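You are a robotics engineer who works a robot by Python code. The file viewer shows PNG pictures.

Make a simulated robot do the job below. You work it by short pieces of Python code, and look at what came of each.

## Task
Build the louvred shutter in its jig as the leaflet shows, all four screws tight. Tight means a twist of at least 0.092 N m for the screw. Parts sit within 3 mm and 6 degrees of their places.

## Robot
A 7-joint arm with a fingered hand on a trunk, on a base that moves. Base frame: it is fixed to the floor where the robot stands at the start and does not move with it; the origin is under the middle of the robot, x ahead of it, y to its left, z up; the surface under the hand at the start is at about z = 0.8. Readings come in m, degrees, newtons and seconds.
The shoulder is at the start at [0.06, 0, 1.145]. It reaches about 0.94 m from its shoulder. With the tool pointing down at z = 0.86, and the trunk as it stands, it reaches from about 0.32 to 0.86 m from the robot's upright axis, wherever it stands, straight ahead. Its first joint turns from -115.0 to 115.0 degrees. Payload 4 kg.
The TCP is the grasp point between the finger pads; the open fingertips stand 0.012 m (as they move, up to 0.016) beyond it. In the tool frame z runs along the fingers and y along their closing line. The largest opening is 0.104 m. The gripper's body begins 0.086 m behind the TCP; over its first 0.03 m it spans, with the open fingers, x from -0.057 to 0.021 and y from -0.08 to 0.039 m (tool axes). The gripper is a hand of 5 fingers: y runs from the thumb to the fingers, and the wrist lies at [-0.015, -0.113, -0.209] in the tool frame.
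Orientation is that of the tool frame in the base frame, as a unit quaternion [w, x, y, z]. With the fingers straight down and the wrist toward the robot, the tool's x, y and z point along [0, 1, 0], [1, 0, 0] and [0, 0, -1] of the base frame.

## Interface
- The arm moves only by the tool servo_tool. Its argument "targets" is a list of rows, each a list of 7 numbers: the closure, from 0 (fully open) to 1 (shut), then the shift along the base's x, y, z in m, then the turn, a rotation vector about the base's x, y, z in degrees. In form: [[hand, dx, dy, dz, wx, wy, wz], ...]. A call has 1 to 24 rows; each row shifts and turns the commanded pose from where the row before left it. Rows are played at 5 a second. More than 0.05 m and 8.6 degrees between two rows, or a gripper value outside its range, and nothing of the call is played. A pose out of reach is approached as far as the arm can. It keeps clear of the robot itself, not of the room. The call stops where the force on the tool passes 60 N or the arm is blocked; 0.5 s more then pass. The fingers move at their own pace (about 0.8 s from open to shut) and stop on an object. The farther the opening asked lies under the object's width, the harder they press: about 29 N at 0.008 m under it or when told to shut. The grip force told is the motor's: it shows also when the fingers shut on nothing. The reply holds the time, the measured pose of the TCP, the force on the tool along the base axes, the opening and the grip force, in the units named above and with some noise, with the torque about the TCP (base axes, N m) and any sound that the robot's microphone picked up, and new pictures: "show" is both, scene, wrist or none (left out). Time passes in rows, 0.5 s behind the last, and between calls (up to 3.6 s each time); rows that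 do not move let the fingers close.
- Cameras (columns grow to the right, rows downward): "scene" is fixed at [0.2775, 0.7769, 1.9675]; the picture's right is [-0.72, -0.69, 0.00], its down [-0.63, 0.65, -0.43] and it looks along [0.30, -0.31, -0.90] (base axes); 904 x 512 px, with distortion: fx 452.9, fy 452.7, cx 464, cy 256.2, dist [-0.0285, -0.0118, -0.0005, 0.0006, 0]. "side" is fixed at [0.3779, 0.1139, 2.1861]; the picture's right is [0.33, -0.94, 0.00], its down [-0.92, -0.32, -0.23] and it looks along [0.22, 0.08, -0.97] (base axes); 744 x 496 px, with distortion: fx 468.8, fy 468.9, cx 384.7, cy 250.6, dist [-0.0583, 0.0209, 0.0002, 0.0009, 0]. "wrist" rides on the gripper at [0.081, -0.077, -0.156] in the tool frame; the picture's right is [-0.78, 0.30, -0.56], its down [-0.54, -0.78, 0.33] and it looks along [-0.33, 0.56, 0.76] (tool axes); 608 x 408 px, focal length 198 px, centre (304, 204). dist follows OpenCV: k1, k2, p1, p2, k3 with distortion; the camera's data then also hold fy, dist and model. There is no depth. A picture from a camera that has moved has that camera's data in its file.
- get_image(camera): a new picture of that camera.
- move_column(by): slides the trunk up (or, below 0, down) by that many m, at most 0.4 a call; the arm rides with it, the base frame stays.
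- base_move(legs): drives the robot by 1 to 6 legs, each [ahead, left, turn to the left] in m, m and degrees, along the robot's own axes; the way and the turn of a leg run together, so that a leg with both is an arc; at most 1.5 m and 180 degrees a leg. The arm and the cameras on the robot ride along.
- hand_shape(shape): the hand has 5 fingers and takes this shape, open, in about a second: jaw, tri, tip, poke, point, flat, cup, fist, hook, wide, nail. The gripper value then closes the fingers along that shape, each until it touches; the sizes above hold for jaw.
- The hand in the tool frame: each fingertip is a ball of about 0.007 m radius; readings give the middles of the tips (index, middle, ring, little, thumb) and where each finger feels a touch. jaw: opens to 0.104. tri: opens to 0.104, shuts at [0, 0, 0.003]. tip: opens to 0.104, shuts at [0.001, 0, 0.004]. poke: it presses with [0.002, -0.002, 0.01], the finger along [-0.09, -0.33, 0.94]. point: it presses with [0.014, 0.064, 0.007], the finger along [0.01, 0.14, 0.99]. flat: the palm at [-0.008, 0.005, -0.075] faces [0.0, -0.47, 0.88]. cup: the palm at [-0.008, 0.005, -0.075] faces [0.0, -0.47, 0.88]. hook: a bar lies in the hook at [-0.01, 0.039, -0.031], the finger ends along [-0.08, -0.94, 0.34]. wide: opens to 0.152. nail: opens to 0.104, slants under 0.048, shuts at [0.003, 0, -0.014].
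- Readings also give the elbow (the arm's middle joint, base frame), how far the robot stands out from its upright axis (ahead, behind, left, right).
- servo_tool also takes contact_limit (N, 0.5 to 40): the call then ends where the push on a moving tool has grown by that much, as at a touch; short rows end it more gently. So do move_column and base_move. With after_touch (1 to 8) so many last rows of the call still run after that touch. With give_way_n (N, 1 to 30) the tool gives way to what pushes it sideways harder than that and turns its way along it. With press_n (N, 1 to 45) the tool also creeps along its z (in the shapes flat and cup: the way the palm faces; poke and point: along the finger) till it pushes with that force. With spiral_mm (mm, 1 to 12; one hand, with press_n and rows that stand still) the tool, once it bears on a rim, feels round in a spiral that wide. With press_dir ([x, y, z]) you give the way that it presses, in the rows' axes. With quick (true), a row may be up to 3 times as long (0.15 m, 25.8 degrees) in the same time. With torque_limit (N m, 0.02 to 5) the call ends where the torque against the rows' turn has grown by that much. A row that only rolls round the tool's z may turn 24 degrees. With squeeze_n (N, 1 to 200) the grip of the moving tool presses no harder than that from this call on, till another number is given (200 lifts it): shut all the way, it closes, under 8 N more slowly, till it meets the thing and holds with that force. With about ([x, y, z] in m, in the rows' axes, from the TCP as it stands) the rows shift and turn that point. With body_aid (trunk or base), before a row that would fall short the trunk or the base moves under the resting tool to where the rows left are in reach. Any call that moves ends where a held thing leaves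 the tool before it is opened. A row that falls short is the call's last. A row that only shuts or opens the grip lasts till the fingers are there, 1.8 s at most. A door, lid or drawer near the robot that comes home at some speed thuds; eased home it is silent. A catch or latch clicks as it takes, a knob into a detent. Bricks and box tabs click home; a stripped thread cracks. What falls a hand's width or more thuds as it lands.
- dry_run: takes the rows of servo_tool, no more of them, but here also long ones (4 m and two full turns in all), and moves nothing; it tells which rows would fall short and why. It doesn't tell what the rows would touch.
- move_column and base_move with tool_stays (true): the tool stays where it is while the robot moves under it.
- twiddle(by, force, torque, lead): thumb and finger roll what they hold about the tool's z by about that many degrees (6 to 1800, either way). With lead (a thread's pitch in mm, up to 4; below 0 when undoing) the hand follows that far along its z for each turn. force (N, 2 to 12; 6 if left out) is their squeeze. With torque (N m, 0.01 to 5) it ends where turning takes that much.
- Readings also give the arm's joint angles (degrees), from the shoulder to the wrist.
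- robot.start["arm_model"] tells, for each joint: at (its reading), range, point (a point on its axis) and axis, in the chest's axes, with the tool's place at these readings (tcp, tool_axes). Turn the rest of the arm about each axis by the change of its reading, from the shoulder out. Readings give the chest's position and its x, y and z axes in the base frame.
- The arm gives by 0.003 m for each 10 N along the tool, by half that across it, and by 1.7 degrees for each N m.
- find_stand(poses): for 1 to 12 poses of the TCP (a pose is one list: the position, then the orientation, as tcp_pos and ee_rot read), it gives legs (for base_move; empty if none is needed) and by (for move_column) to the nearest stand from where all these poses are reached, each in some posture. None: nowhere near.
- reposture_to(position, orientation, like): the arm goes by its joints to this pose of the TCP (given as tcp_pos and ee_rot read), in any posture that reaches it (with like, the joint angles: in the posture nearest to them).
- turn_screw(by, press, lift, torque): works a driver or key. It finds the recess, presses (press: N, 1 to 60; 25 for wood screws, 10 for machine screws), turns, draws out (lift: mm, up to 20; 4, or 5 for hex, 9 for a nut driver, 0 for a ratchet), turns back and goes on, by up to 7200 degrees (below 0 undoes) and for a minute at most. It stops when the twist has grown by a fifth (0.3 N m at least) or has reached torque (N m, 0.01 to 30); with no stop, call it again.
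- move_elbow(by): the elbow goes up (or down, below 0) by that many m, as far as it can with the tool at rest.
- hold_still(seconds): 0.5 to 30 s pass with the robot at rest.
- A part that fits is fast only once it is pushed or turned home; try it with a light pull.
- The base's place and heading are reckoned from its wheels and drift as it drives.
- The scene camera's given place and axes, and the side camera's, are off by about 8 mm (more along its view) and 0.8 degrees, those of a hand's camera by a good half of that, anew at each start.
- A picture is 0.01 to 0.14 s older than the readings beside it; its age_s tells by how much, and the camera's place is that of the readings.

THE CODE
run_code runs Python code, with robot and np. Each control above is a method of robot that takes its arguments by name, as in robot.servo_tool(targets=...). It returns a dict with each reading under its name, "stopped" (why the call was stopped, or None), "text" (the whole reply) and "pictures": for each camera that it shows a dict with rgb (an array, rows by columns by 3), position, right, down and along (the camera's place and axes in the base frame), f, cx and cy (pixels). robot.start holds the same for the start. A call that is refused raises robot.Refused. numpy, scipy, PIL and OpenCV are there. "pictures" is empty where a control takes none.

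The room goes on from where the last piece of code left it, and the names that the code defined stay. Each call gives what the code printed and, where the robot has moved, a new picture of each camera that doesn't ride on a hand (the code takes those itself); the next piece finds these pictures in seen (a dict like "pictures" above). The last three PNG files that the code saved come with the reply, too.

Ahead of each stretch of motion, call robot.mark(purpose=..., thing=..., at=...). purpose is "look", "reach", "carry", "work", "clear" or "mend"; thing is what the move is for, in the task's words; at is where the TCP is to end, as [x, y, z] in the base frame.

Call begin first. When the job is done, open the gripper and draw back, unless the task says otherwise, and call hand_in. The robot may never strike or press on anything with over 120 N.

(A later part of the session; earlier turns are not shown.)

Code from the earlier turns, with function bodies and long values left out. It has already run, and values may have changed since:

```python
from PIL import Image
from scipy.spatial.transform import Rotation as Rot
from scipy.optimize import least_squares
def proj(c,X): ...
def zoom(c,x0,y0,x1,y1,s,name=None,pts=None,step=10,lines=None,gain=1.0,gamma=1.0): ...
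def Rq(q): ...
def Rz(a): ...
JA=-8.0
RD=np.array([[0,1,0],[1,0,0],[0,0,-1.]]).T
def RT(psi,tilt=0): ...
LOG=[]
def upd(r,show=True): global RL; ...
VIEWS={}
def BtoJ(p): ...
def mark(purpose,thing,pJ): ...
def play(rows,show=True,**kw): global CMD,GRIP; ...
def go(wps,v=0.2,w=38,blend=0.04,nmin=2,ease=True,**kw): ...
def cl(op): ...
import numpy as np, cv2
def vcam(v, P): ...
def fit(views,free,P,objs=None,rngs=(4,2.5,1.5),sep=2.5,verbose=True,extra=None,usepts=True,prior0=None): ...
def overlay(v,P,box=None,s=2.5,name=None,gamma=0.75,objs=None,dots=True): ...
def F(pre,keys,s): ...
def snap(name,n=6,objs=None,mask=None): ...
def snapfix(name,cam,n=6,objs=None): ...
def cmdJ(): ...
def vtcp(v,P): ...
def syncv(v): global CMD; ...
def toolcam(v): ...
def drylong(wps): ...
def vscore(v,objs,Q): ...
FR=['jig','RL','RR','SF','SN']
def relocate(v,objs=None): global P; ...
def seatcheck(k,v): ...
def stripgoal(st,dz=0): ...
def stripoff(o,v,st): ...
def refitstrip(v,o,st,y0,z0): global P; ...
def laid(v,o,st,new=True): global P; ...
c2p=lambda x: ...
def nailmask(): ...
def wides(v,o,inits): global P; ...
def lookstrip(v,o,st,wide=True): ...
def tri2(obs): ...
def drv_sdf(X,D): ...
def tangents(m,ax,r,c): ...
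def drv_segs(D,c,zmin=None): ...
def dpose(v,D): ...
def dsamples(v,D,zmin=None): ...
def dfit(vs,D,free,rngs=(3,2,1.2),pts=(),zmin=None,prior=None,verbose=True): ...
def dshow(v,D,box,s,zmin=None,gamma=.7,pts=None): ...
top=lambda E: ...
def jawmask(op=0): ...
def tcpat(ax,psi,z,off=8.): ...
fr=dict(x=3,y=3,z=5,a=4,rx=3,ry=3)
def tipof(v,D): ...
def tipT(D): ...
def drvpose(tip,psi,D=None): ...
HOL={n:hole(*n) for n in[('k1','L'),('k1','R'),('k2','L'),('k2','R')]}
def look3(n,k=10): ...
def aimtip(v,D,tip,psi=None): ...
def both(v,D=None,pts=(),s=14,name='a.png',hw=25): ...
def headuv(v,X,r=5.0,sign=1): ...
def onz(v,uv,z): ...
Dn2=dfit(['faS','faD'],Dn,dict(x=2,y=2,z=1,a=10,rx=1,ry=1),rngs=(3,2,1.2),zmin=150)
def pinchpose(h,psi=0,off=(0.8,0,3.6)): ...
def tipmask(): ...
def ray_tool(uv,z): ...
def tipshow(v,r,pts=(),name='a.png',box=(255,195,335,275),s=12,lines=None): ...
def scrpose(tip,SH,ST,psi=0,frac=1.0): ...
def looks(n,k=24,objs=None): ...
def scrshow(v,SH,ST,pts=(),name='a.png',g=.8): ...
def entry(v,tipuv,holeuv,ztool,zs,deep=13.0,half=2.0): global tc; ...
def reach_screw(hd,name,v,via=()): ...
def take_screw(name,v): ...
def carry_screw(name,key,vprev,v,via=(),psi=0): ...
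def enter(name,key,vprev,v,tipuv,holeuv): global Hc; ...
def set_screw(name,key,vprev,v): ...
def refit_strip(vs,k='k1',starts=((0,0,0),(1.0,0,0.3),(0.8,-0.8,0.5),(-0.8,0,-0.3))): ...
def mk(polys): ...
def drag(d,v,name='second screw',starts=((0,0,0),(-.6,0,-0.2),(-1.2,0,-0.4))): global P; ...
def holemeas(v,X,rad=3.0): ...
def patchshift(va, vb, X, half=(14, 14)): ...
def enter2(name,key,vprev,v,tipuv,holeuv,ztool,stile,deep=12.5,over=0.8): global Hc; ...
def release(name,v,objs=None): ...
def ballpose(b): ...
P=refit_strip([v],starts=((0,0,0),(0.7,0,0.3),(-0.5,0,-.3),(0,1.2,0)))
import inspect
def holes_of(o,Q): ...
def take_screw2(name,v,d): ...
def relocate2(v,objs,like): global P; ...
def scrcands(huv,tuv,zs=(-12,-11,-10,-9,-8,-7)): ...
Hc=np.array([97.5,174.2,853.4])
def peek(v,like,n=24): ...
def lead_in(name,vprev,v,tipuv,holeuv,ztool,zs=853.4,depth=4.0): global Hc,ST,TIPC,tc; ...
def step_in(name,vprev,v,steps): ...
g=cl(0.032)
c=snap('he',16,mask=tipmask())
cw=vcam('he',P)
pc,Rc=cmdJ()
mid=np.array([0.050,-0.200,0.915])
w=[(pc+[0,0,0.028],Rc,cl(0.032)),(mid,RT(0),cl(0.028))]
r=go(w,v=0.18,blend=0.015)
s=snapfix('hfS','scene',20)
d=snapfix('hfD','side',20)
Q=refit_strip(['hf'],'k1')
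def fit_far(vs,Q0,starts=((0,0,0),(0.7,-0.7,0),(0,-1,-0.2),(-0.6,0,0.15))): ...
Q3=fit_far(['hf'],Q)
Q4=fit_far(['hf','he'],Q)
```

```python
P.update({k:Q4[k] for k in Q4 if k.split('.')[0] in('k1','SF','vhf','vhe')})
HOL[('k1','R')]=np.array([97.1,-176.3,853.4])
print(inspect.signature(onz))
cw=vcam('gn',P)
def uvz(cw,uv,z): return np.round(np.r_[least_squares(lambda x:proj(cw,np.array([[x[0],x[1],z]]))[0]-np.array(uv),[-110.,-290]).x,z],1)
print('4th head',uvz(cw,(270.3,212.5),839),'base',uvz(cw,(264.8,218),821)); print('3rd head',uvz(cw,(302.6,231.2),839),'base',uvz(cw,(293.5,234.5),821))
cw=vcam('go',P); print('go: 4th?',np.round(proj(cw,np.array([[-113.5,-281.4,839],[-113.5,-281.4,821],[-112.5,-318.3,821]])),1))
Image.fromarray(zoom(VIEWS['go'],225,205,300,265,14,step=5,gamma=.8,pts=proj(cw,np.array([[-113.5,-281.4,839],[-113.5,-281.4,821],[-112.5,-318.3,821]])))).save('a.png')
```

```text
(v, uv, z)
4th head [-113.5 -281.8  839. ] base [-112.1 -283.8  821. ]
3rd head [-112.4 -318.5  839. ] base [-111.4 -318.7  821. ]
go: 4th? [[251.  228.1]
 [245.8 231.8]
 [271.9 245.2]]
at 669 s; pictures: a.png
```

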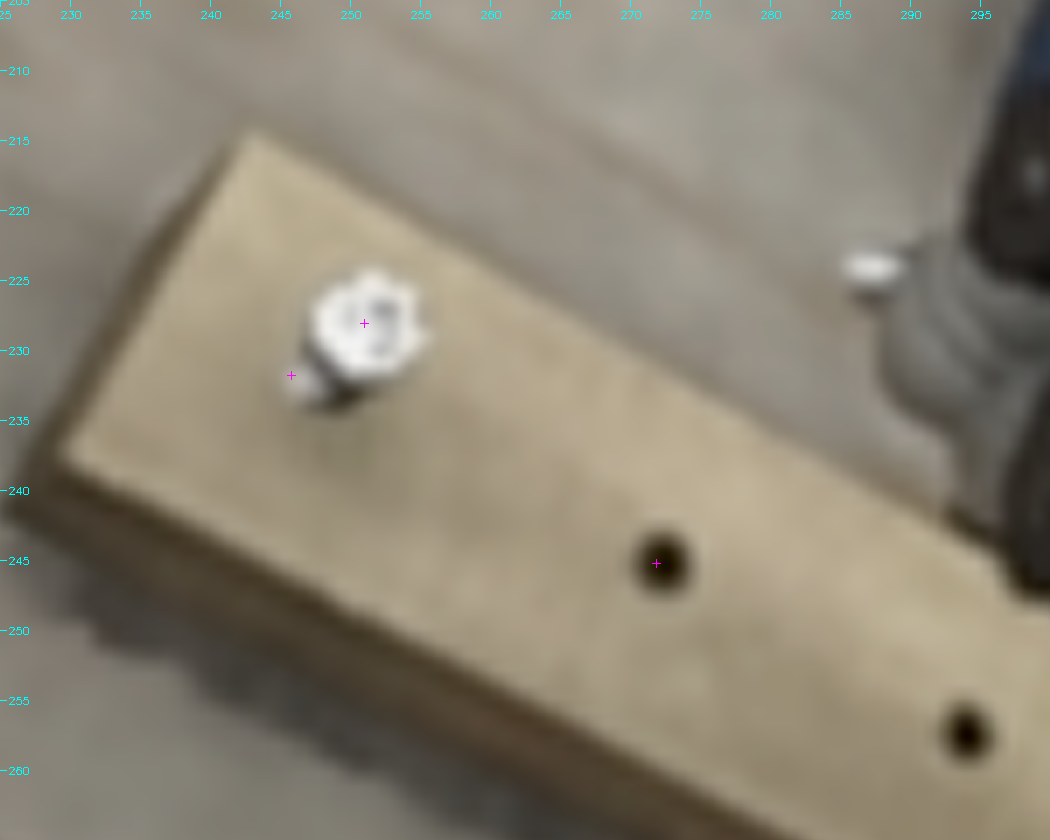

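```python
syncv('hf'); hd4=np.array([-112.4,-283.5,839.])
r=reach_screw(hd4,'fourth screw','hg',via=[(np.array([-0.075,-0.272,0.900]),RT(0),cl(0.026))])
```

```text
seen-cmd [-0.3  -2.48 -0.92] [ 0.16 -0.09  0.02]
t 670.8 stop None p [0.4148, 0.0039, 0.8388] F [-0.1, 0.0, 0.3] T [0.01, 0.0, -0.02] op 0.0255 gf 0.0 q [12.4, 66.5, -51.9, 114.6, -64.1, -69.4, 45.5]
   {"joints allow a turn about the tool's z of": [260.0, -300.0]}
   J [-112.7 -285.6  838.7] rot(z,y,x) [-0.06 -0.13  0.24] true-cmd [ 1.5 -2.2  0.2] [ 0.24 -0.13 -0.06]
    [(590, [-1.6, 2.5, -0.5]), (589, [-1.6, 2.5, -0.5]), (413, [-1.4, -0.6, -0.4]), (587, [-1.6, 2.5, -0.5]), (602, [-1.5, 2.5, -0.6])]
   view off [-1.5   2.46 -0.64  0.11 -0.14  0.01]
tcp [-113.8 -282.8  838.1] want [-114.2 -283.4  838.5] [[0.0092, 0.0201, 0.0032], [-0.0089, 0.0197, 0.0037], [-0.0246, -0.0067, -0.055], [-0.0357, -0.0086, -0.0618], [0.0003, -0.0217, 0.0033]]
at 671 s; pictures: scene, side, a.png
```

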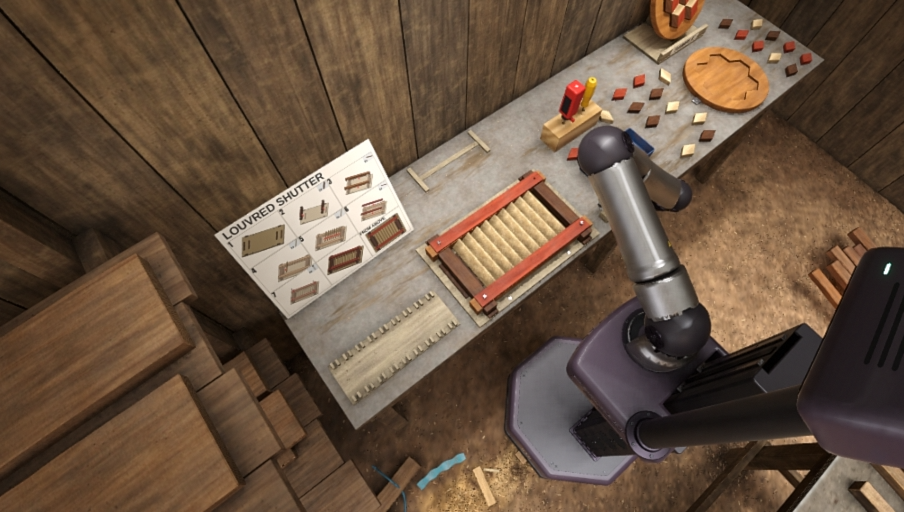

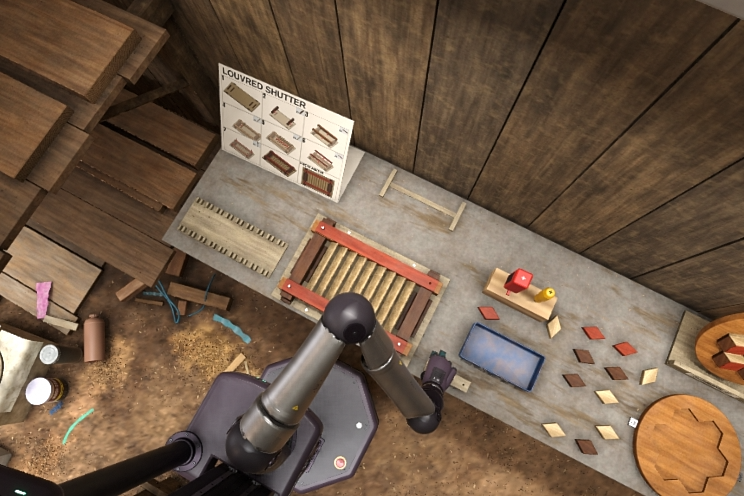

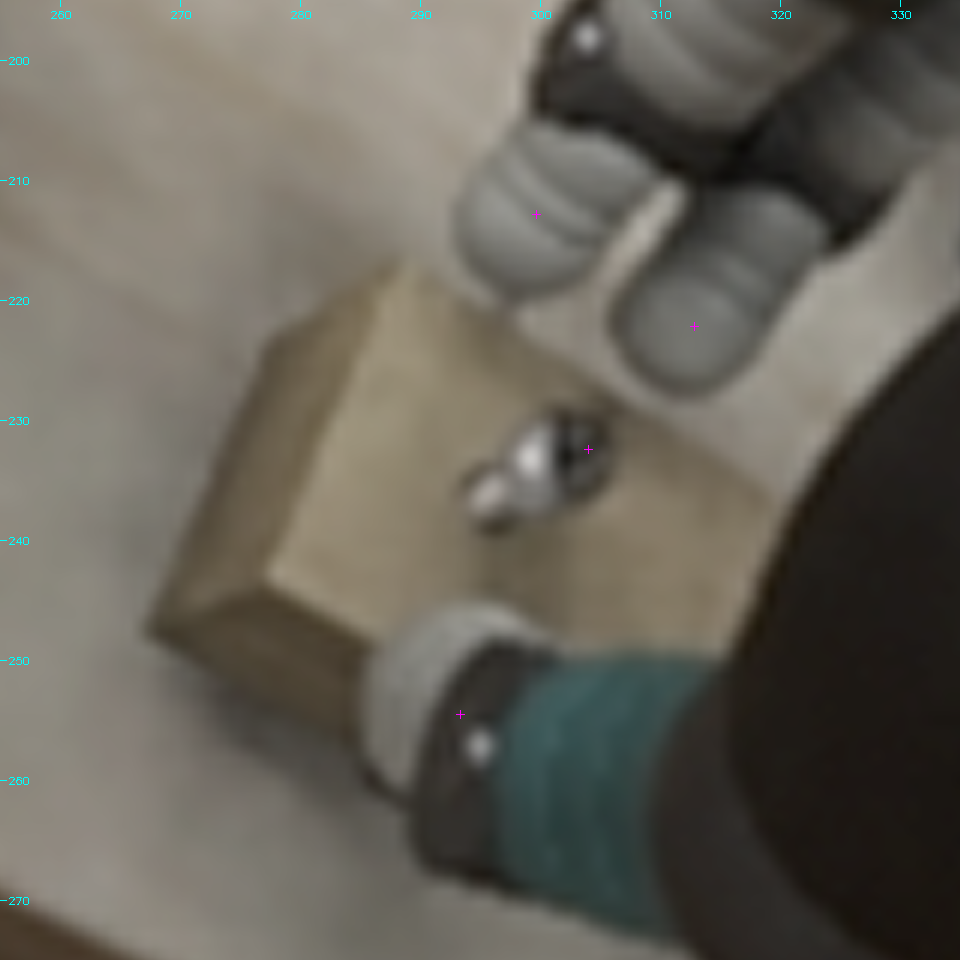

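```python
SH=np.array([-1.4,5.9,-9.]); ST=np.array([4,11,31.])
r=take_screw2('fourth screw','hh',[0.3,-0.6,0.3])
Image.fromarray(zoom(VIEWS['hh'],278,210,328,245,26,step=2,gamma=.6)).save('a.png')
```

```text
t 673.6 stop None p [0.4161, 0.0039, 0.8391] F [-0.7, 0.5, 0.3] T [0.01, -0.03, -0.04] op 0.0057 gf 3.1 q [12.3, 66.4, -51.9, 114.5, -64.1, -69.3, 45.6]
   {'mean force': [-0.33, 0.1, 0.15], 'touch': [None, None, None, None, [0.0004, -0.0029, 0.0003]], "joints allow a turn about the tool's z of": [260.0, -300.0]}
   J [-112.2 -284.5  839.7] rot(z,y,x) [ 0.05 -0.14  0.21] true-cmd [ 1.7 -0.5  0.9] [ 0.21 -0.14  0.05]
[[0.009, 0.0076, 0.0039], [-0.0092, 0.0079, 0.0036], [-0.0245, -0.007, -0.06], [-0.0371, -0.0072, -0.0657], [0.0003, -0.009, 0.0021]] [None, None, None, None, [0.0004, -0.0029, 0.0003]]
t 675.9 stop None p [0.414, 0.004, 0.8959] F [0.3, 0.3, -0.4] T [0.0, 0.01, 0.01] op 0.0 gf 4.0 q [8.9, 58.9, -58.2, 116.6, -72.2, -69.7, 51.3]
   {'touch': [[0.0029, 0.0052, -0.0008], [-0.0032, 0.0058, -0.0003], None, None, [0.0003, 0.0011, -0.0021]], "joints allow a turn about the tool's z of": [260.0, -300.0]}
   J [-111.4 -285.1  895.6] rot(z,y,x) [-0.01 -0.23  0.19] true-cmd [ 2.5 -1.1  0.8] [ 0.19 -0.23 -0.01]
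[[0.0086, 0.0041, 0.0025], [-0.0091, 0.005, 0.0034], [-0.0248, -0.0058, -0.0623], [-0.0366, -0.006, -0.0676], [0.0004, -0.0045, 0.0028]] [[0.0029, 0.0052, -0.0008], [-0.0032, 0.0058, -0.0003], None, None, [0.0003, 0.0011, -0.0021]]
    [(599, [-1.1, 1.9, -1.0]), (598, [-1.1, 1.9, -1.0]), (599, [-1.1, 1.9, -1.0]), (597, [-1.1, 1.9, -1.0]), (598, [-1.1, 1.9, -1.1])]
   view off [-1.11  1.89 -1.05  0.05 -0.03 -0.  ]
tcp [-112.5 -283.1  894.5]
tip [-101.3 -279.   863.5] uv [287.3 229.3] [607.6 203.6]
at 676 s; pictures: scene, side, a.png
```

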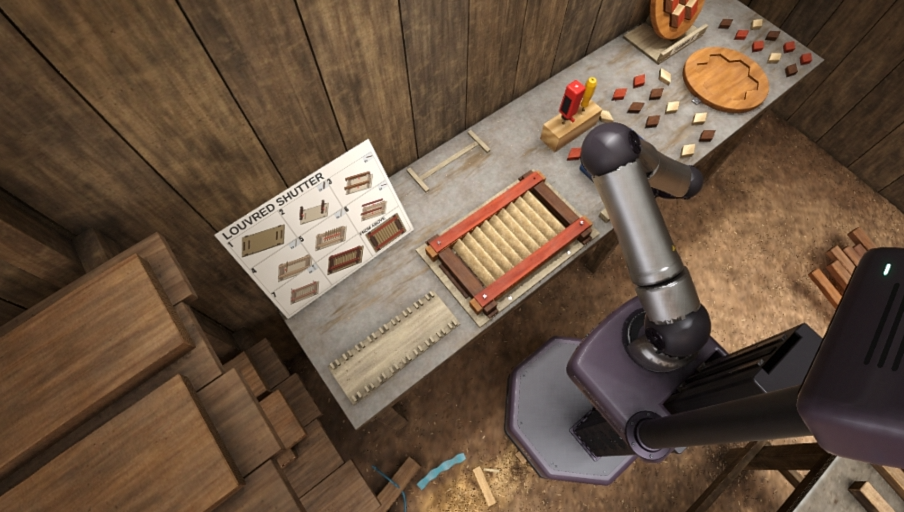

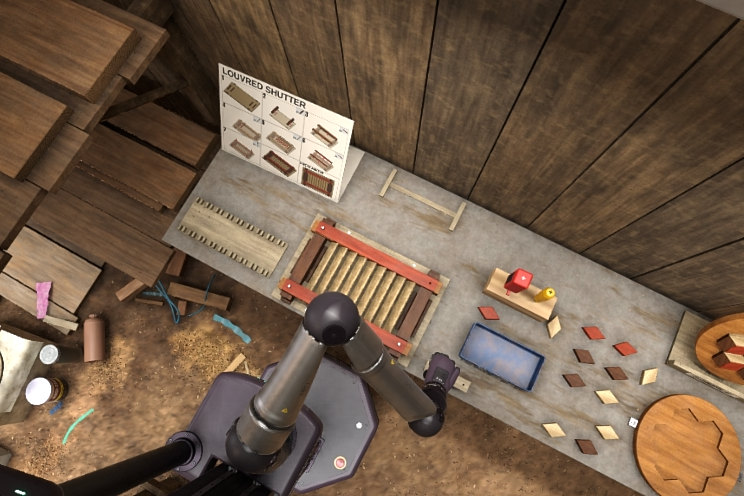

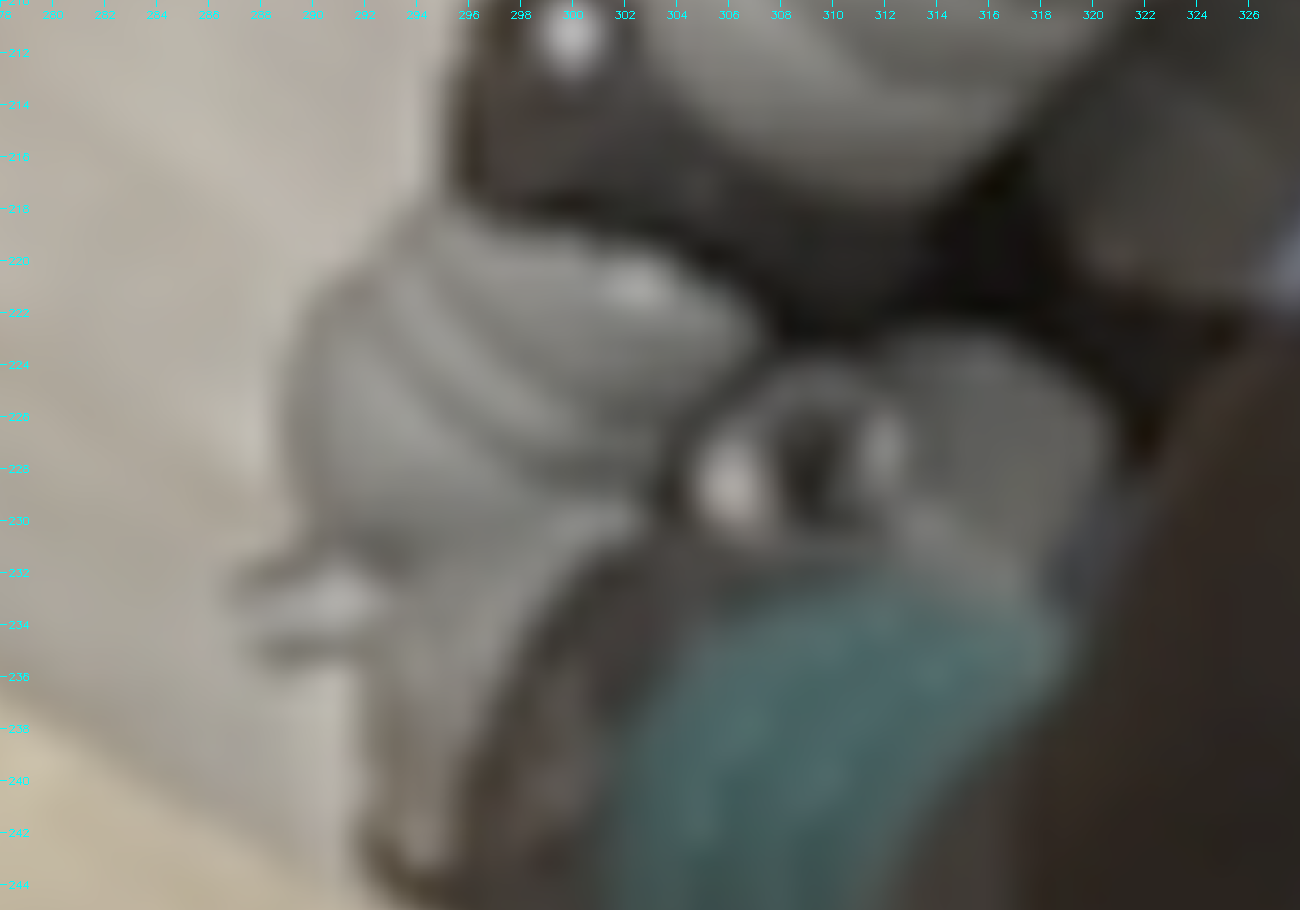

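```python
tc=toolcam('hh'); cand=scrcands([309.5,227.8],[288.2,233.6],zs=(-10,-9,-8,-7,-6,-5))
```

```text
[  0.1   3.6 -10. ] [ 1.47  6.73 30.3 ] slant 4.8 5 mm down [ 0.3  4.  -5. ] d index 8.1 d mid 9.7
[-0.43  4.19 -9.  ] [ 1.06  7.21 31.3 ] slant 4.8 5 mm down [-0.2  4.6 -4. ] d index 8.7 d mid 9.1
[-0.97  4.79 -8.  ] [ 0.65  7.69 32.3 ] slant 4.7 5 mm down [-0.8  5.1 -3. ] d index 9.3 d mid 8.6
[-1.5   5.38 -7.  ] [ 0.23  8.17 33.3 ] slant 4.7 5 mm down [-1.3  5.7 -2. ] d index 9.9 d mid 8.1
[-2.04  5.98 -6.  ] [-0.18  8.65 34.3 ] slant 4.6 5 mm down [-1.8  6.3 -1. ] d index 10.5 d mid 7.7
[-2.57  6.57 -5.  ] [-0.59  9.14 35.3 ] slant 4.6 5 mm down [-2.3  6.9 -0. ] d index 11.2 d mid 7.2
at 676 s; pictures: none, as the robot has not moved
```

```python
SH=ray_tool(np.array([309.5,227.8]),-8.6); ST=ray_tool(np.array([288.2,233.6]),31.7); syncv('hh'); psi=0
Hc=HOL[('k1','R')].copy()
p2,R2=scrpose(Hc,SH,ST,psi); cam=p2*1000+R2@tc['position']; ray=Hc-cam; ray/=-ray[2]; print('ray',ray)
p2,R2=scrpose(Hc-6*ray+[-1.0,0,0],SH,ST,psi); p1=p2+[-0.012,-0.004,0.012]
t=drylong([(p1,R2),(p2,R2),(p2-[0,0,0.024],R2)])['text']; print(t[:100])
if t.startswith('every'):
    mark('carry','fourth screw',p2)
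    r=go([(p1,R2,1.0),(p2,R2,1.0)],v=0.13,blend=0.01); print(r['fingertips'],r.get('touch'))
    def peek(v,like,n=24):
        snap(v,n,mask=tipmask()); relocate2(v,FR+['k1','k2'],like); cw=vcam(v,P); print('hole uv',np.round(proj(cw,Hc[None]),1))
        Image.fromarray(np.hstack([zoom(VIEWS[v],277,223,299,243,36,step=1,gamma=.6,pts=proj(cw,Hc[None])),zoom(VIEWS[v],280,210,330,250,18,step=5,gamma=.55)])).save('a.png')
    peek('hi','hf')
```

```text
seen-cmd [ 1.45  0.89 -0.33] [ 0.24 -0.26 -0.01]
ray [ 0.40142217 -0.44293763 -1.        ]
every row is in reach
fingertips at the last pose, as now bent (base frame): [[0.633, 0.095, 0.865],
t 678.5 stop None p [0.6304, 0.0879, 0.8925] F [-0.1, -0.6, 0.0] T [0.01, 0.03, 0.0] op 0.0 gf 4.2 q [-14.0, 61.8, -53.7, 97.1, -77.9, -45.5, 87.5]
   {'touch': [[0.0024, 0.0051, -0.0016], [-0.0033, 0.0064, -0.0012], None, None, [-0.0006, 0.0005, -0.0034]], "joints allow a turn about the tool's z of": [40.0, -320.0]}
   J [  90.1 -173.9  893.5] rot(z,y,x) [ 0.15  4.33 -2.42] true-cmd [ 1.5 -0.6  2. ] [-0.22  0.12  0.07]
[[0.0073, 0.0022, 0.0042], [-0.009, 0.0036, 0.0026], [-0.0245, -0.005, -0.0618], [-0.0366, -0.006, -0.0676], [0.0004, -0.0045, 0.0028]] [[0.0024, 0.0051, -0.0016], [-0.0033, 0.0064, -0.0012], None, None, [-0.0006, 0.0005, -0.0034]]
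    [(707, [-1.0, 0.9, -0.6]), (708, [-1.0, 0.9, -0.6]), (707, [-1.0, 0.9, -0.6]), (706, [-1.0, 0.9, -0.6]), (707, [-1.0, 0.9, -0.6])]
   tcp [  88.93 -172.99  892.88]
hole uv [[288.  233.2]]
at 679 s; pictures: scene, side, a.png
```

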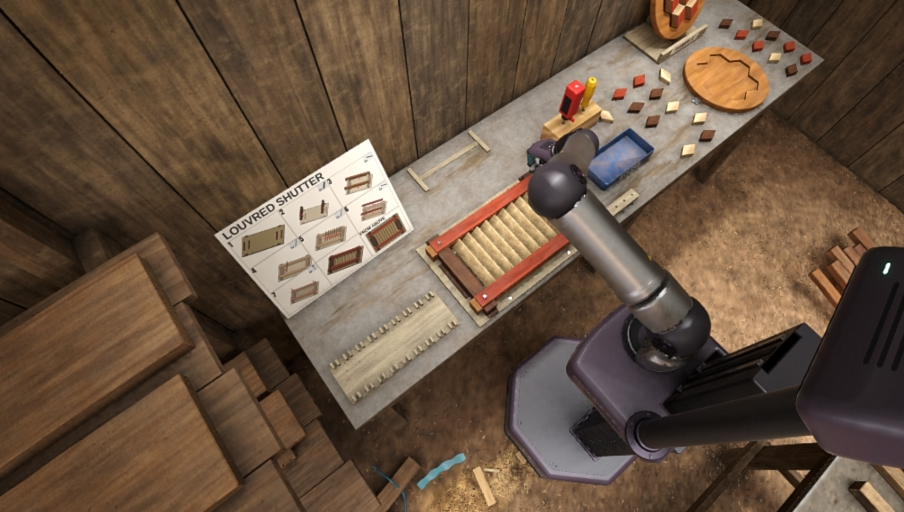

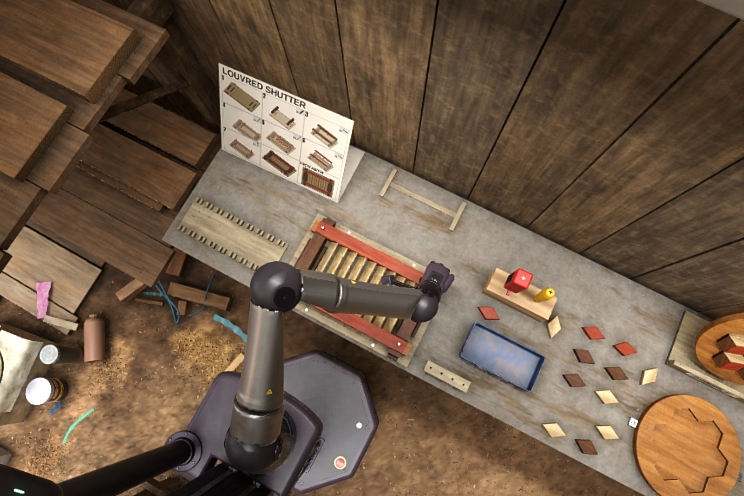

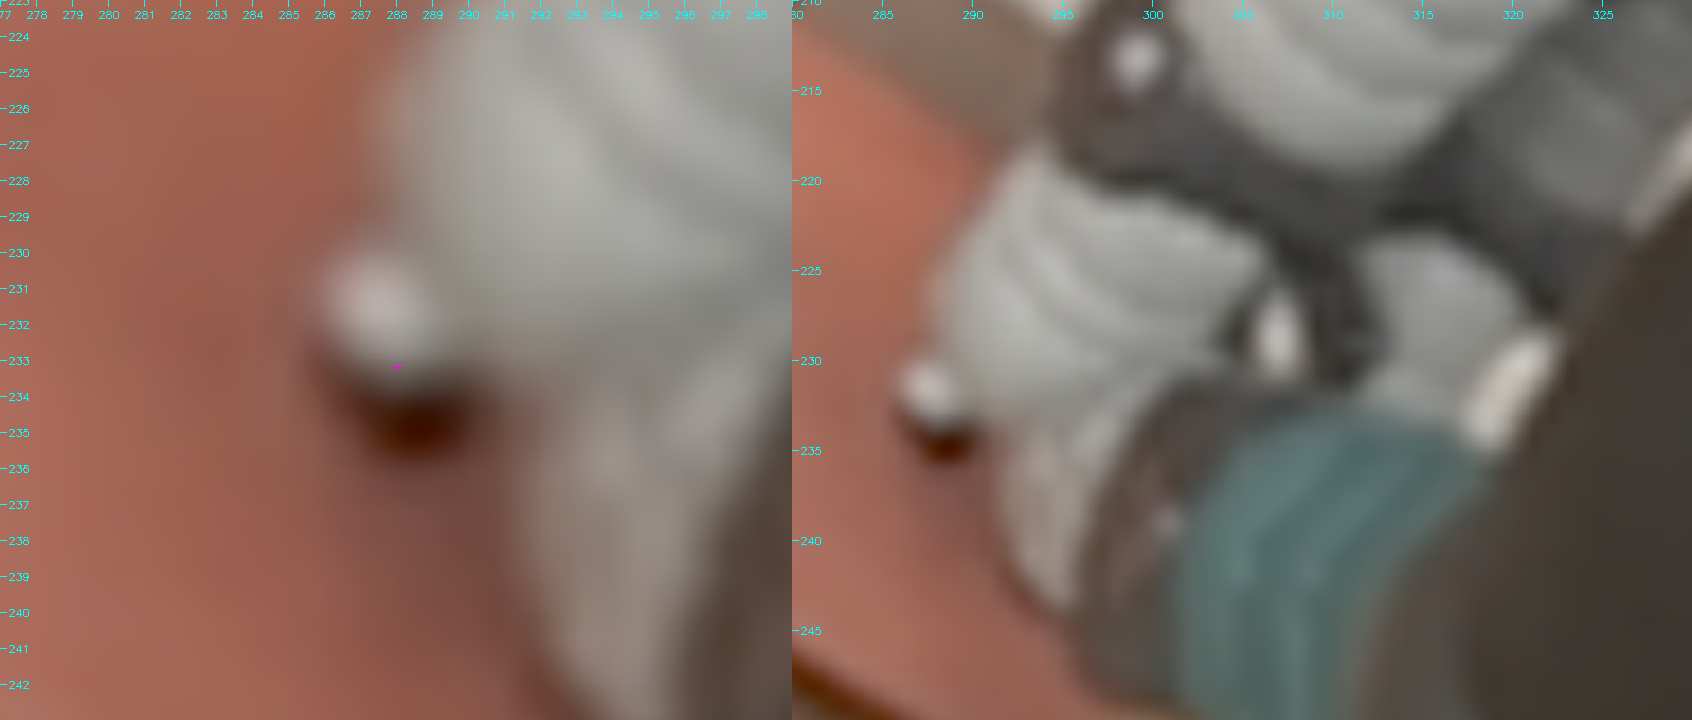

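```python
r=lead_in('fourth screw','hi','hj',[287.5,231.8],[288.2,233.4],31.6)
```

```text
tip [  95.3 -171.8  860.6] hole [  97.  -176.6  853.4] ray [ 0.41 -0.44 -1.  ]
t 680.7 stop None p [0.6308, 0.0839, 0.8822] F [0.5, -0.2, 0.2] T [-0.03, -0.02, 0.0] op 0.0 gf 4.0 q [-13.4, 63.8, -53.6, 96.3, -75.8, -46.0, 86.4]
   {'touch': [[0.0031, 0.0052, -0.003], [-0.0036, 0.0056, -0.0011], None, None, [0.0007, 0.0009, -0.0027]], "joints allow a turn about the tool's z of": [30.0, -320.0]}
   J [  91.4 -179.4  882.6] rot(z,y,x) [ 0.09  4.22 -2.49] true-cmd [ 0.9 -1.2  2.2] [-0.3  0.   0. ]
[[0.0073, 0.0022, 0.0042], [-0.009, 0.0036, 0.0026], [-0.0245, -0.005, -0.0618], [-0.0366, -0.006, -0.0676], [0.0004, -0.0045, 0.0028]] [[0.0031, 0.0052, -0.003], [-0.0036, 0.0056, -0.0011], None, None, [0.0007, 0.0009, -0.0027]]
    [(709, [-0.6, 2.0, -1.1]), (709, [-0.6, 2.0, -1.1]), (709, [-0.7, 2.0, -1.1]), (709, [-0.7, 2.0, -1.1]), (709, [-0.6, 2.0, -1.1])]
   tcp [  90.68 -177.26  881.41]
model tip [  97.1 -176.1  849.2]
at 681 s; pictures: scene, side, a.png
```

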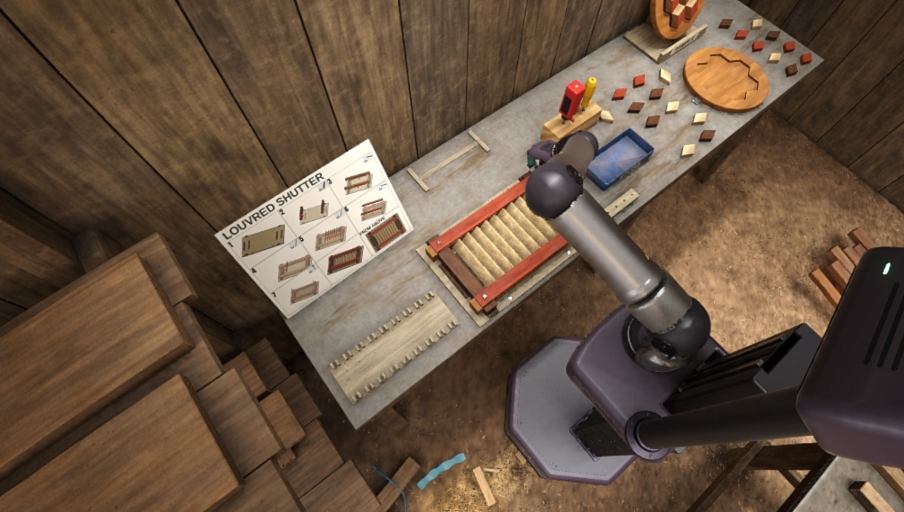

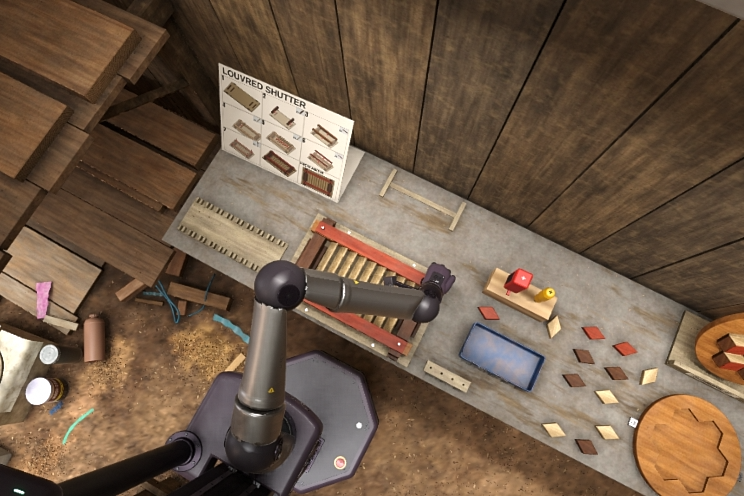

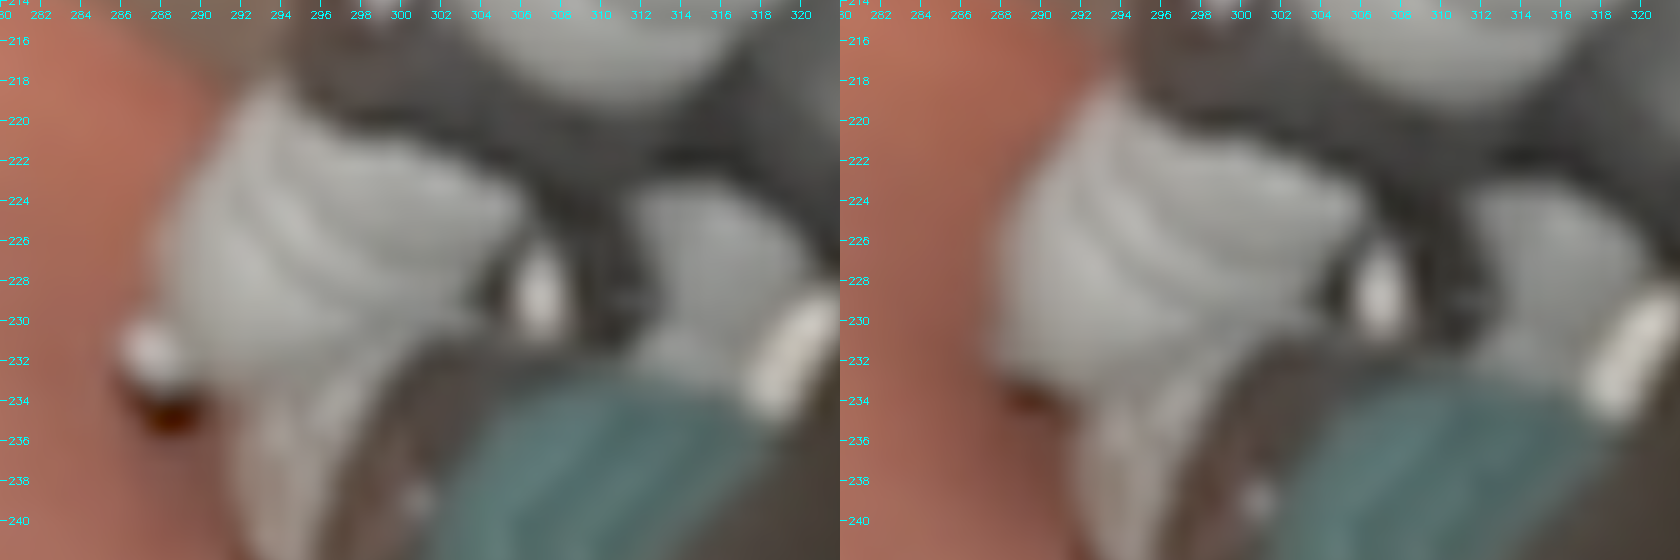

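```python
r=step_in('fourth screw','hj','hk',[(0.5,0.6,-0.5),(0.3,0.4,-0.7),(0,0,-0.9),(0,0,-1.1),(0,0,-1.5),(0,0,-1.8)])
```

```text
t 682.3 stop None p [0.6299, 0.0837, 0.8745] F [0.5, -0.6, 0.1] T [0.0, -0.01, 0.01] op 0.0 gf 3.9 q [-13.1, 64.6, -53.0, 96.1, -74.8, -45.7, 85.7]
   {'touch': [[0.0029, 0.005, -0.0023], [-0.0032, 0.0066, -0.002], None, None, [0.0, 0.0017, -0.0019]], "joints allow a turn about the tool's z of": [30.0, -320.0]}
   J [  91.7 -178.3  874.4] rot(z,y,x) [ 0.11  4.15 -2.32] true-cmd [ 0.4 -1.1  0.6] [-0.13 -0.06  0.03]
[[0.0073, 0.0022, 0.0042], [-0.0092, 0.0027, 0.0029], [-0.0245, -0.005, -0.0618], [-0.0366, -0.006, -0.0676], [0.0004, -0.0045, 0.0028]] [[0.0029, 0.005, -0.0023], [-0.0032, 0.0066, -0.002], None, None, [0.0, 0.0017, -0.0019]]
    [(707, [-0.1, 1.3, -0.4]), (707, [-0.1, 1.3, -0.4]), (707, [-0.1, 1.3, -0.4]), (707, [-0.1, 1.3, -0.4]), (707, [-0.1, 1.3, -0.5])]
   tcp [  91.5  -176.97  873.93]
model tip [  97.9 -175.8  841.7]
at 682 s; pictures: scene, side, a.png
```

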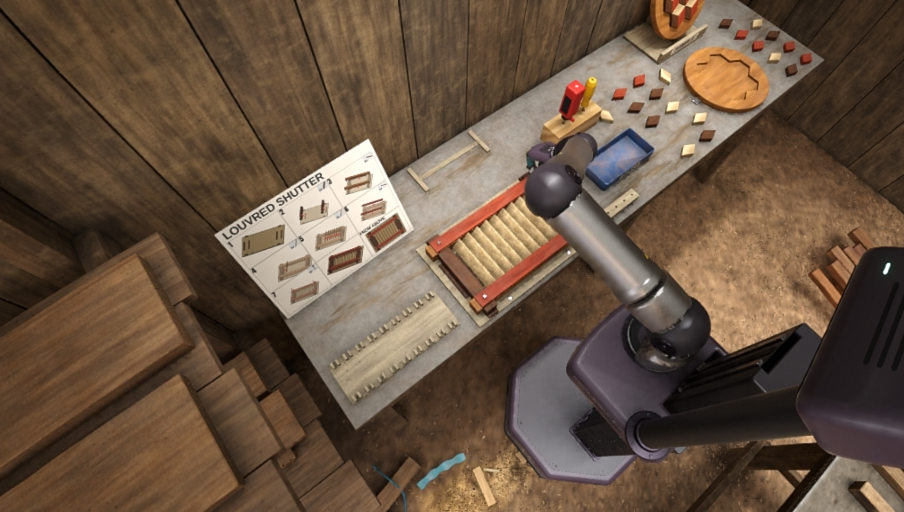

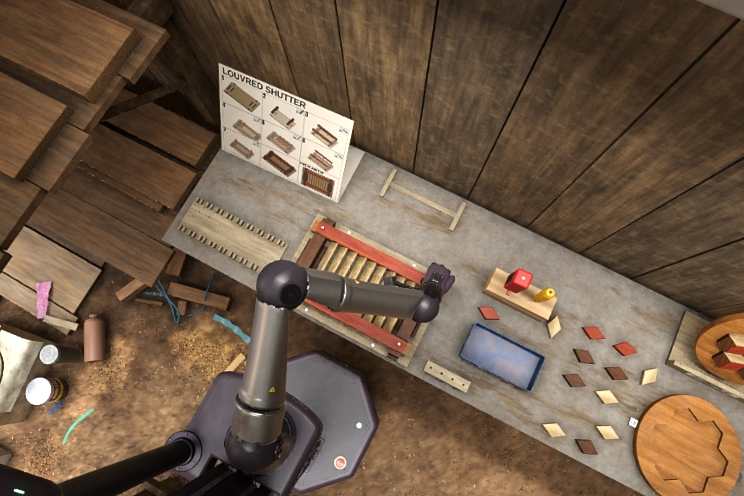

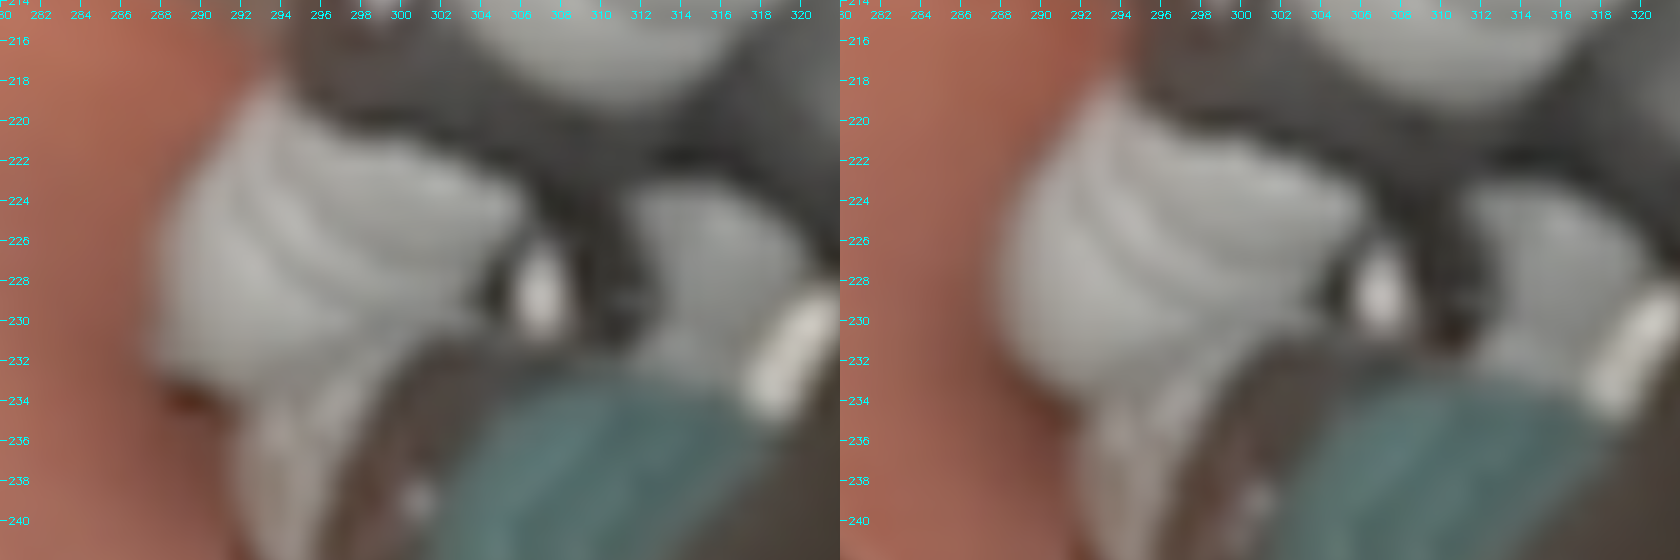

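```python
pc,Rc=cmdJ(); mark('carry','fourth screw',pc+[0,0,-0.0035]); g=cl(0.032)
r=play([[1.0,0,0,-0.0015,0,0,0],[1.0,0,0,-0.0013,0,0,0],[1.0,0,0,-0.0007,0,0,0]],show=False)
mark('clear','fourth screw',pc+[0,0,-0.002])
r=play([[cl(0.004),0,0,0,0,0,0],[cl(0.010),0,0,0.0004,0,0,0],[cl(0.019),0,0,0.0005,0,0,0],[g,0,0,0.0006,0,0,0],[g,0,0,0.0,0,0,0]]); print(r['fingertips'],r.get('touch'))
c=snap('hl',16,mask=tipmask()); relocate2('hl',FR+['k1','k2'],'hk'); cw=vcam('hl',P)
Image.fromarray(zoom(c,265,200,335,260,14,step=10,gamma=.7,pts=proj(cw,np.array([Hc+[0,0,z] for z in(0,5,10,15,20,25)])))).save('a.png')
```

```text
t 685.5 stop None p [0.6308, 0.0843, 0.874] F [-0.2, 0.4, -0.5] T [-0.01, -0.03, 0.0] op 0.0321 gf 0.1 q [-13.0, 64.7, -52.8, 95.9, -74.7, -45.6, 85.7]
   {"joints allow a turn about the tool's z of": [30.0, -320.0]}
   J [  92.8 -177.9  873.5] rot(z,y,x) [ 0.21  4.18 -2.34] true-cmd [ 1.6 -0.6  1.6] [-0.14 -0.02  0.13]
[[0.0085, 0.023, 0.0039], [-0.009, 0.023, 0.0037], [-0.0246, -0.0075, -0.0565], [-0.0362, -0.0087, -0.0615], [-0.0006, -0.0234, 0.0029]] None
    [(702, [-0.8, 1.3, -0.8]), (702, [-0.8, 1.3, -0.8]), (705, [-0.7, 1.3, -0.8]), (703, [-0.8, 1.3, -0.8]), (702, [-0.8, 1.3, -0.8])]
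   tcp [  92.01 -176.59  872.62]
at 686 s; pictures: scene, side, a.png
```

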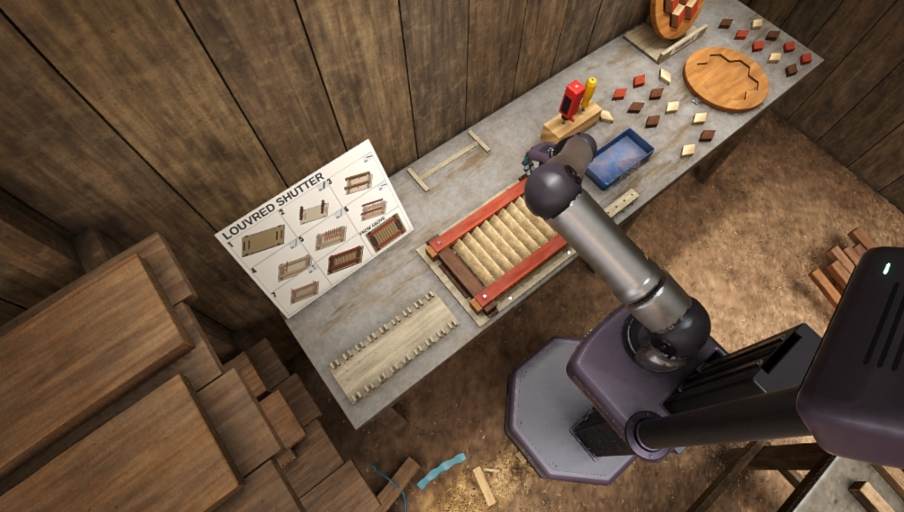

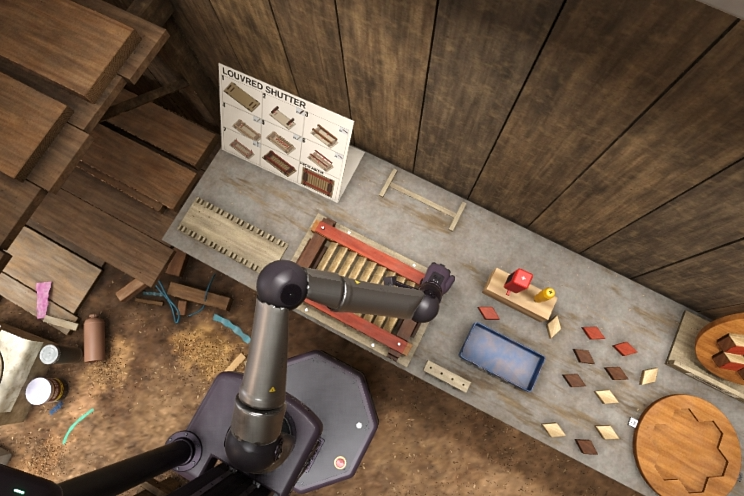

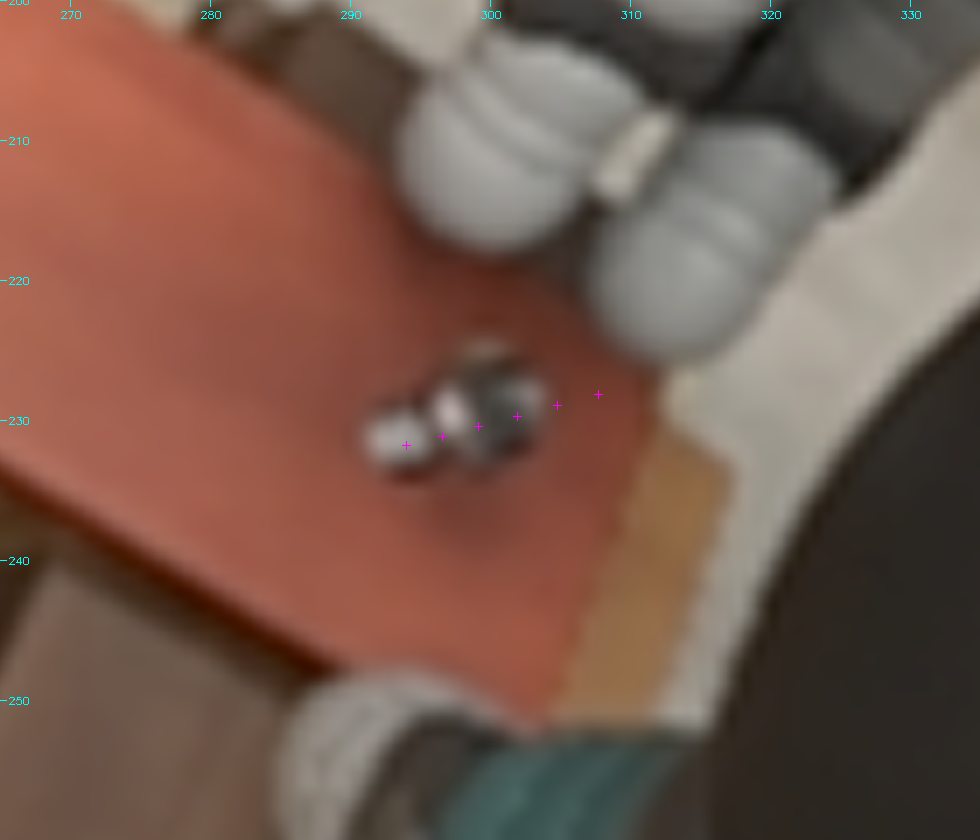

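```python
for x in LOG:
    t=x.get('time',0)
    if 'tcp_pos' in x and 230<t<470:
        p=BtoJ(np.array(x['tcp_pos']))*1000; R=Rz(JA).T@Rq(x['ee_rot'])
        if p[2]>930 and p[1]<-200: print(t,np.round(p,0),np.round(Rot.from_matrix(R@RD.T).as_euler('zyx',degrees=True),0),x.get('shape'),x.get('opening'),x.get('grasp_force'),(x.get('stopped') or '')[:40],x.get('ft_force'))
for x in LOG:
    if 'turn' in x.get('text','')[:300] and 'screw' in x.get('text','')[:400]: print(x['time'],x['text'][:700]); print()
```

```text
302.7 [ 189. -372. 1054.] [ 1. -0.  0.] nail 0.094 0.0  [0.6, 0.1, -0.8]
303.6 [ 189. -372. 1054.] [ 1. -0.  0.] jaw 0.1007 0.1  [0.1, 0.0, 0.2]
306.1 [ 188. -370.  992.] [ 1. -0.  0.] jaw 0.0656 0.0  [0.1, 0.7, 0.8]
308.4 [ 188. -370.  958.] [ 1. -0.  0.] jaw 0.0656 0.0  [0.4, -0.1, -0.9]
309.8 [ 187. -371.  952.] [ 1. -0.  0.] jaw 0.0656 0.1 stopped in row 4: the force on the tool  [0.5, 0.3, 2.4]
324.3 [ 187. -371.  960.] [ 1. -0.  0.] jaw 0.0447 9.8  [0.8, 0.4, 0.3]
329.3 [ 184. -376.  962.] [35. -0.  0.] jaw 0.0354 23.2  [-0.6, 0.8, 0.2]
331.4 [ 187. -373. 1046.] [15. -0.  0.] jaw 0.0335 28.9  [0.1, -0.2, -2.7]
334.9 [-115. -277. 1009.] [15.  1. -1.] jaw 0.0331 29.1  [0.0, -0.7, -4.2]
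335.8 [-115. -277. 1005.] [15.  1. -1.] jaw 0.033 28.2  [-0.2, 0.0, -3.5]
388.4 [-110. -279. 1035.] [15.  2. -0.] jaw 0.033 29.2 nothing hangs on the bit [0.1, -0.2, -3.5]
389.6 [-113. -277. 1004.] [15.  0. -1.] jaw 0.0329 29.0  [0.3, -0.1, -3.0]
392.4 [-113. -278.  996.] [14.  0. -1.] jaw 0.0329 29.1 stopped in row 11: the force on the tool [0.1, 0.7, -3.6]
393.9 [-112. -278.  995.] [14.  0. -1.] jaw 0.0327 29.3  [0.3, 0.2, 2.0]
395.3 [-113. -278. 1007.] [14.  0. -1.] jaw 0.0328 28.7  [0.0, 0.6, -3.1]
398.2 [-115. -280.  995.] [15. -0. -1.] jaw 0.0331 28.7 stopped in row 12: the force on the tool [-0.2, 0.9, -0.9]
399.5 [-113. -279.  995.] [14. -0. -1.] jaw 0.0331 28.8  [-0.1, -0.3, 7.8]
430.8 [-114. -278. 1002.] [14. -0. -1.] jaw 0.0331 28.8  [0.9, 0.7, -3.4]
433.5 [-113. -274.  997.] [14. -0. -1.] jaw 0.0331 29.0 stopped in row 11: the force on the tool [-0.8, 0.7, -3.9]
437.2 [ 188. -371. 1036.] [ 2. -0. -2.] jaw 0.0331 29.1  [0.4, -0.1, -3.2]
442.3 [ 187. -370.  961.] [ 2. -0. -2.] jaw 0.033 29.2 stopped in row 21: the force on the tool [0.9, 0.3, -1.4]
444.5 [ 184. -372.  959.] [ 2. -0. -1.] jaw 0.0855 0.1  [0.4, -0.2, -0.7]
at 686 s; pictures: none, as the robot has not moved
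```

```python
syncv('hl'); pc,Rc=cmdJ(); mark('clear','fourth screw',pc+[0,0,0.03])
psi=1.5; axd=np.array([184.8,-378.7]); top=tcpat(axd,psi,1.052)
w=[(pc+[0,0,0.03],Rc,cl(0.034)),(np.array([0.135,-0.265,1.030]),RT(psi),cl(0.07)),(top,RT(psi),cl(0.095))]
t=drylong([x[:2] for x in w]+[(top-[0,0,0.095],RT(psi))])['text']; print(t[:100])
if t.startswith('every'):
    mark('reach','electric driver',tcpat(axd,psi,0.9605))
    r=go(w,v=0.2,blend=0.03,squeeze_n=200)
    r=upd(robot.hand_shape(shape='jaw')); GRIP=0
    look3('hm',12); relocate('hm',FR+['k1','k2']); print(vtcp('hm',P)[0])
    Dn3=dfit(['hm','hmS','hmD'],Dn2,dict(fr),rngs=(2,1.2,1.2),zmin=154)
    Image.fromarray(dshow('hm',Dn3,(230,140,400,320),6,154)).save('a.png')
```

```text
seen-cmd [0.72 0.63 0.78] [-0.14  0.    0.11]
every row is in reach
fingertips at the last pose, as now bent (base frame): [[0.722, -0.114, 0.953]
t 688.0 stop None p [0.6984, -0.1217, 1.0517] F [-0.6, 0.1, -0.6] T [0.0, 0.0, 0.0] op 0.0948 gf 0.2 q [19.1, 67.6, -59.0, 43.4, -94.8, -68.6, 115.9]
   {"joints allow a turn about the tool's z of": [50.0, -20.0]}
   J [ 185.1 -373.6 1050.7] rot(z,y,x) [1.68 0.44 0.09] true-cmd [ 0.5 -2.9 -1.3] [0.09 0.44 0.18]
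t 688.9 stop None p [0.6984, -0.1217, 1.0515] F [-0.5, -0.2, 0.2] T [0.02, 0.0, -0.01] op 0.0976 gf 0.0 q [19.0, 67.6, -58.9, 43.6, -94.7, -68.4, 115.8]
    [(186, [-0.3, 0.6, -1.5]), (185, [-0.3, 0.6, -1.5]), (185, [-0.3, 0.6, -1.5]), (185, [-0.3, 0.6, -1.5]), (185, [-0.3, 0.6, -1.5])]
   view off [-0.27  0.59 -1.53 -0.01  0.03  0.02]
[ 185.74356239 -372.93162346 1051.35721134]
{'hm': (140, 0.34), 'hmS': (79, 0.2), 'hmD': (50, 0.45)}
x=183.43(0.17)  y=-378.67(0.13)  z=1024.53(0.25)  a=1.29(0.17)  rx=-0.07(0.07)  ry=-1.44(0.09)
at 710 s; pictures: scene, side, a.png
```

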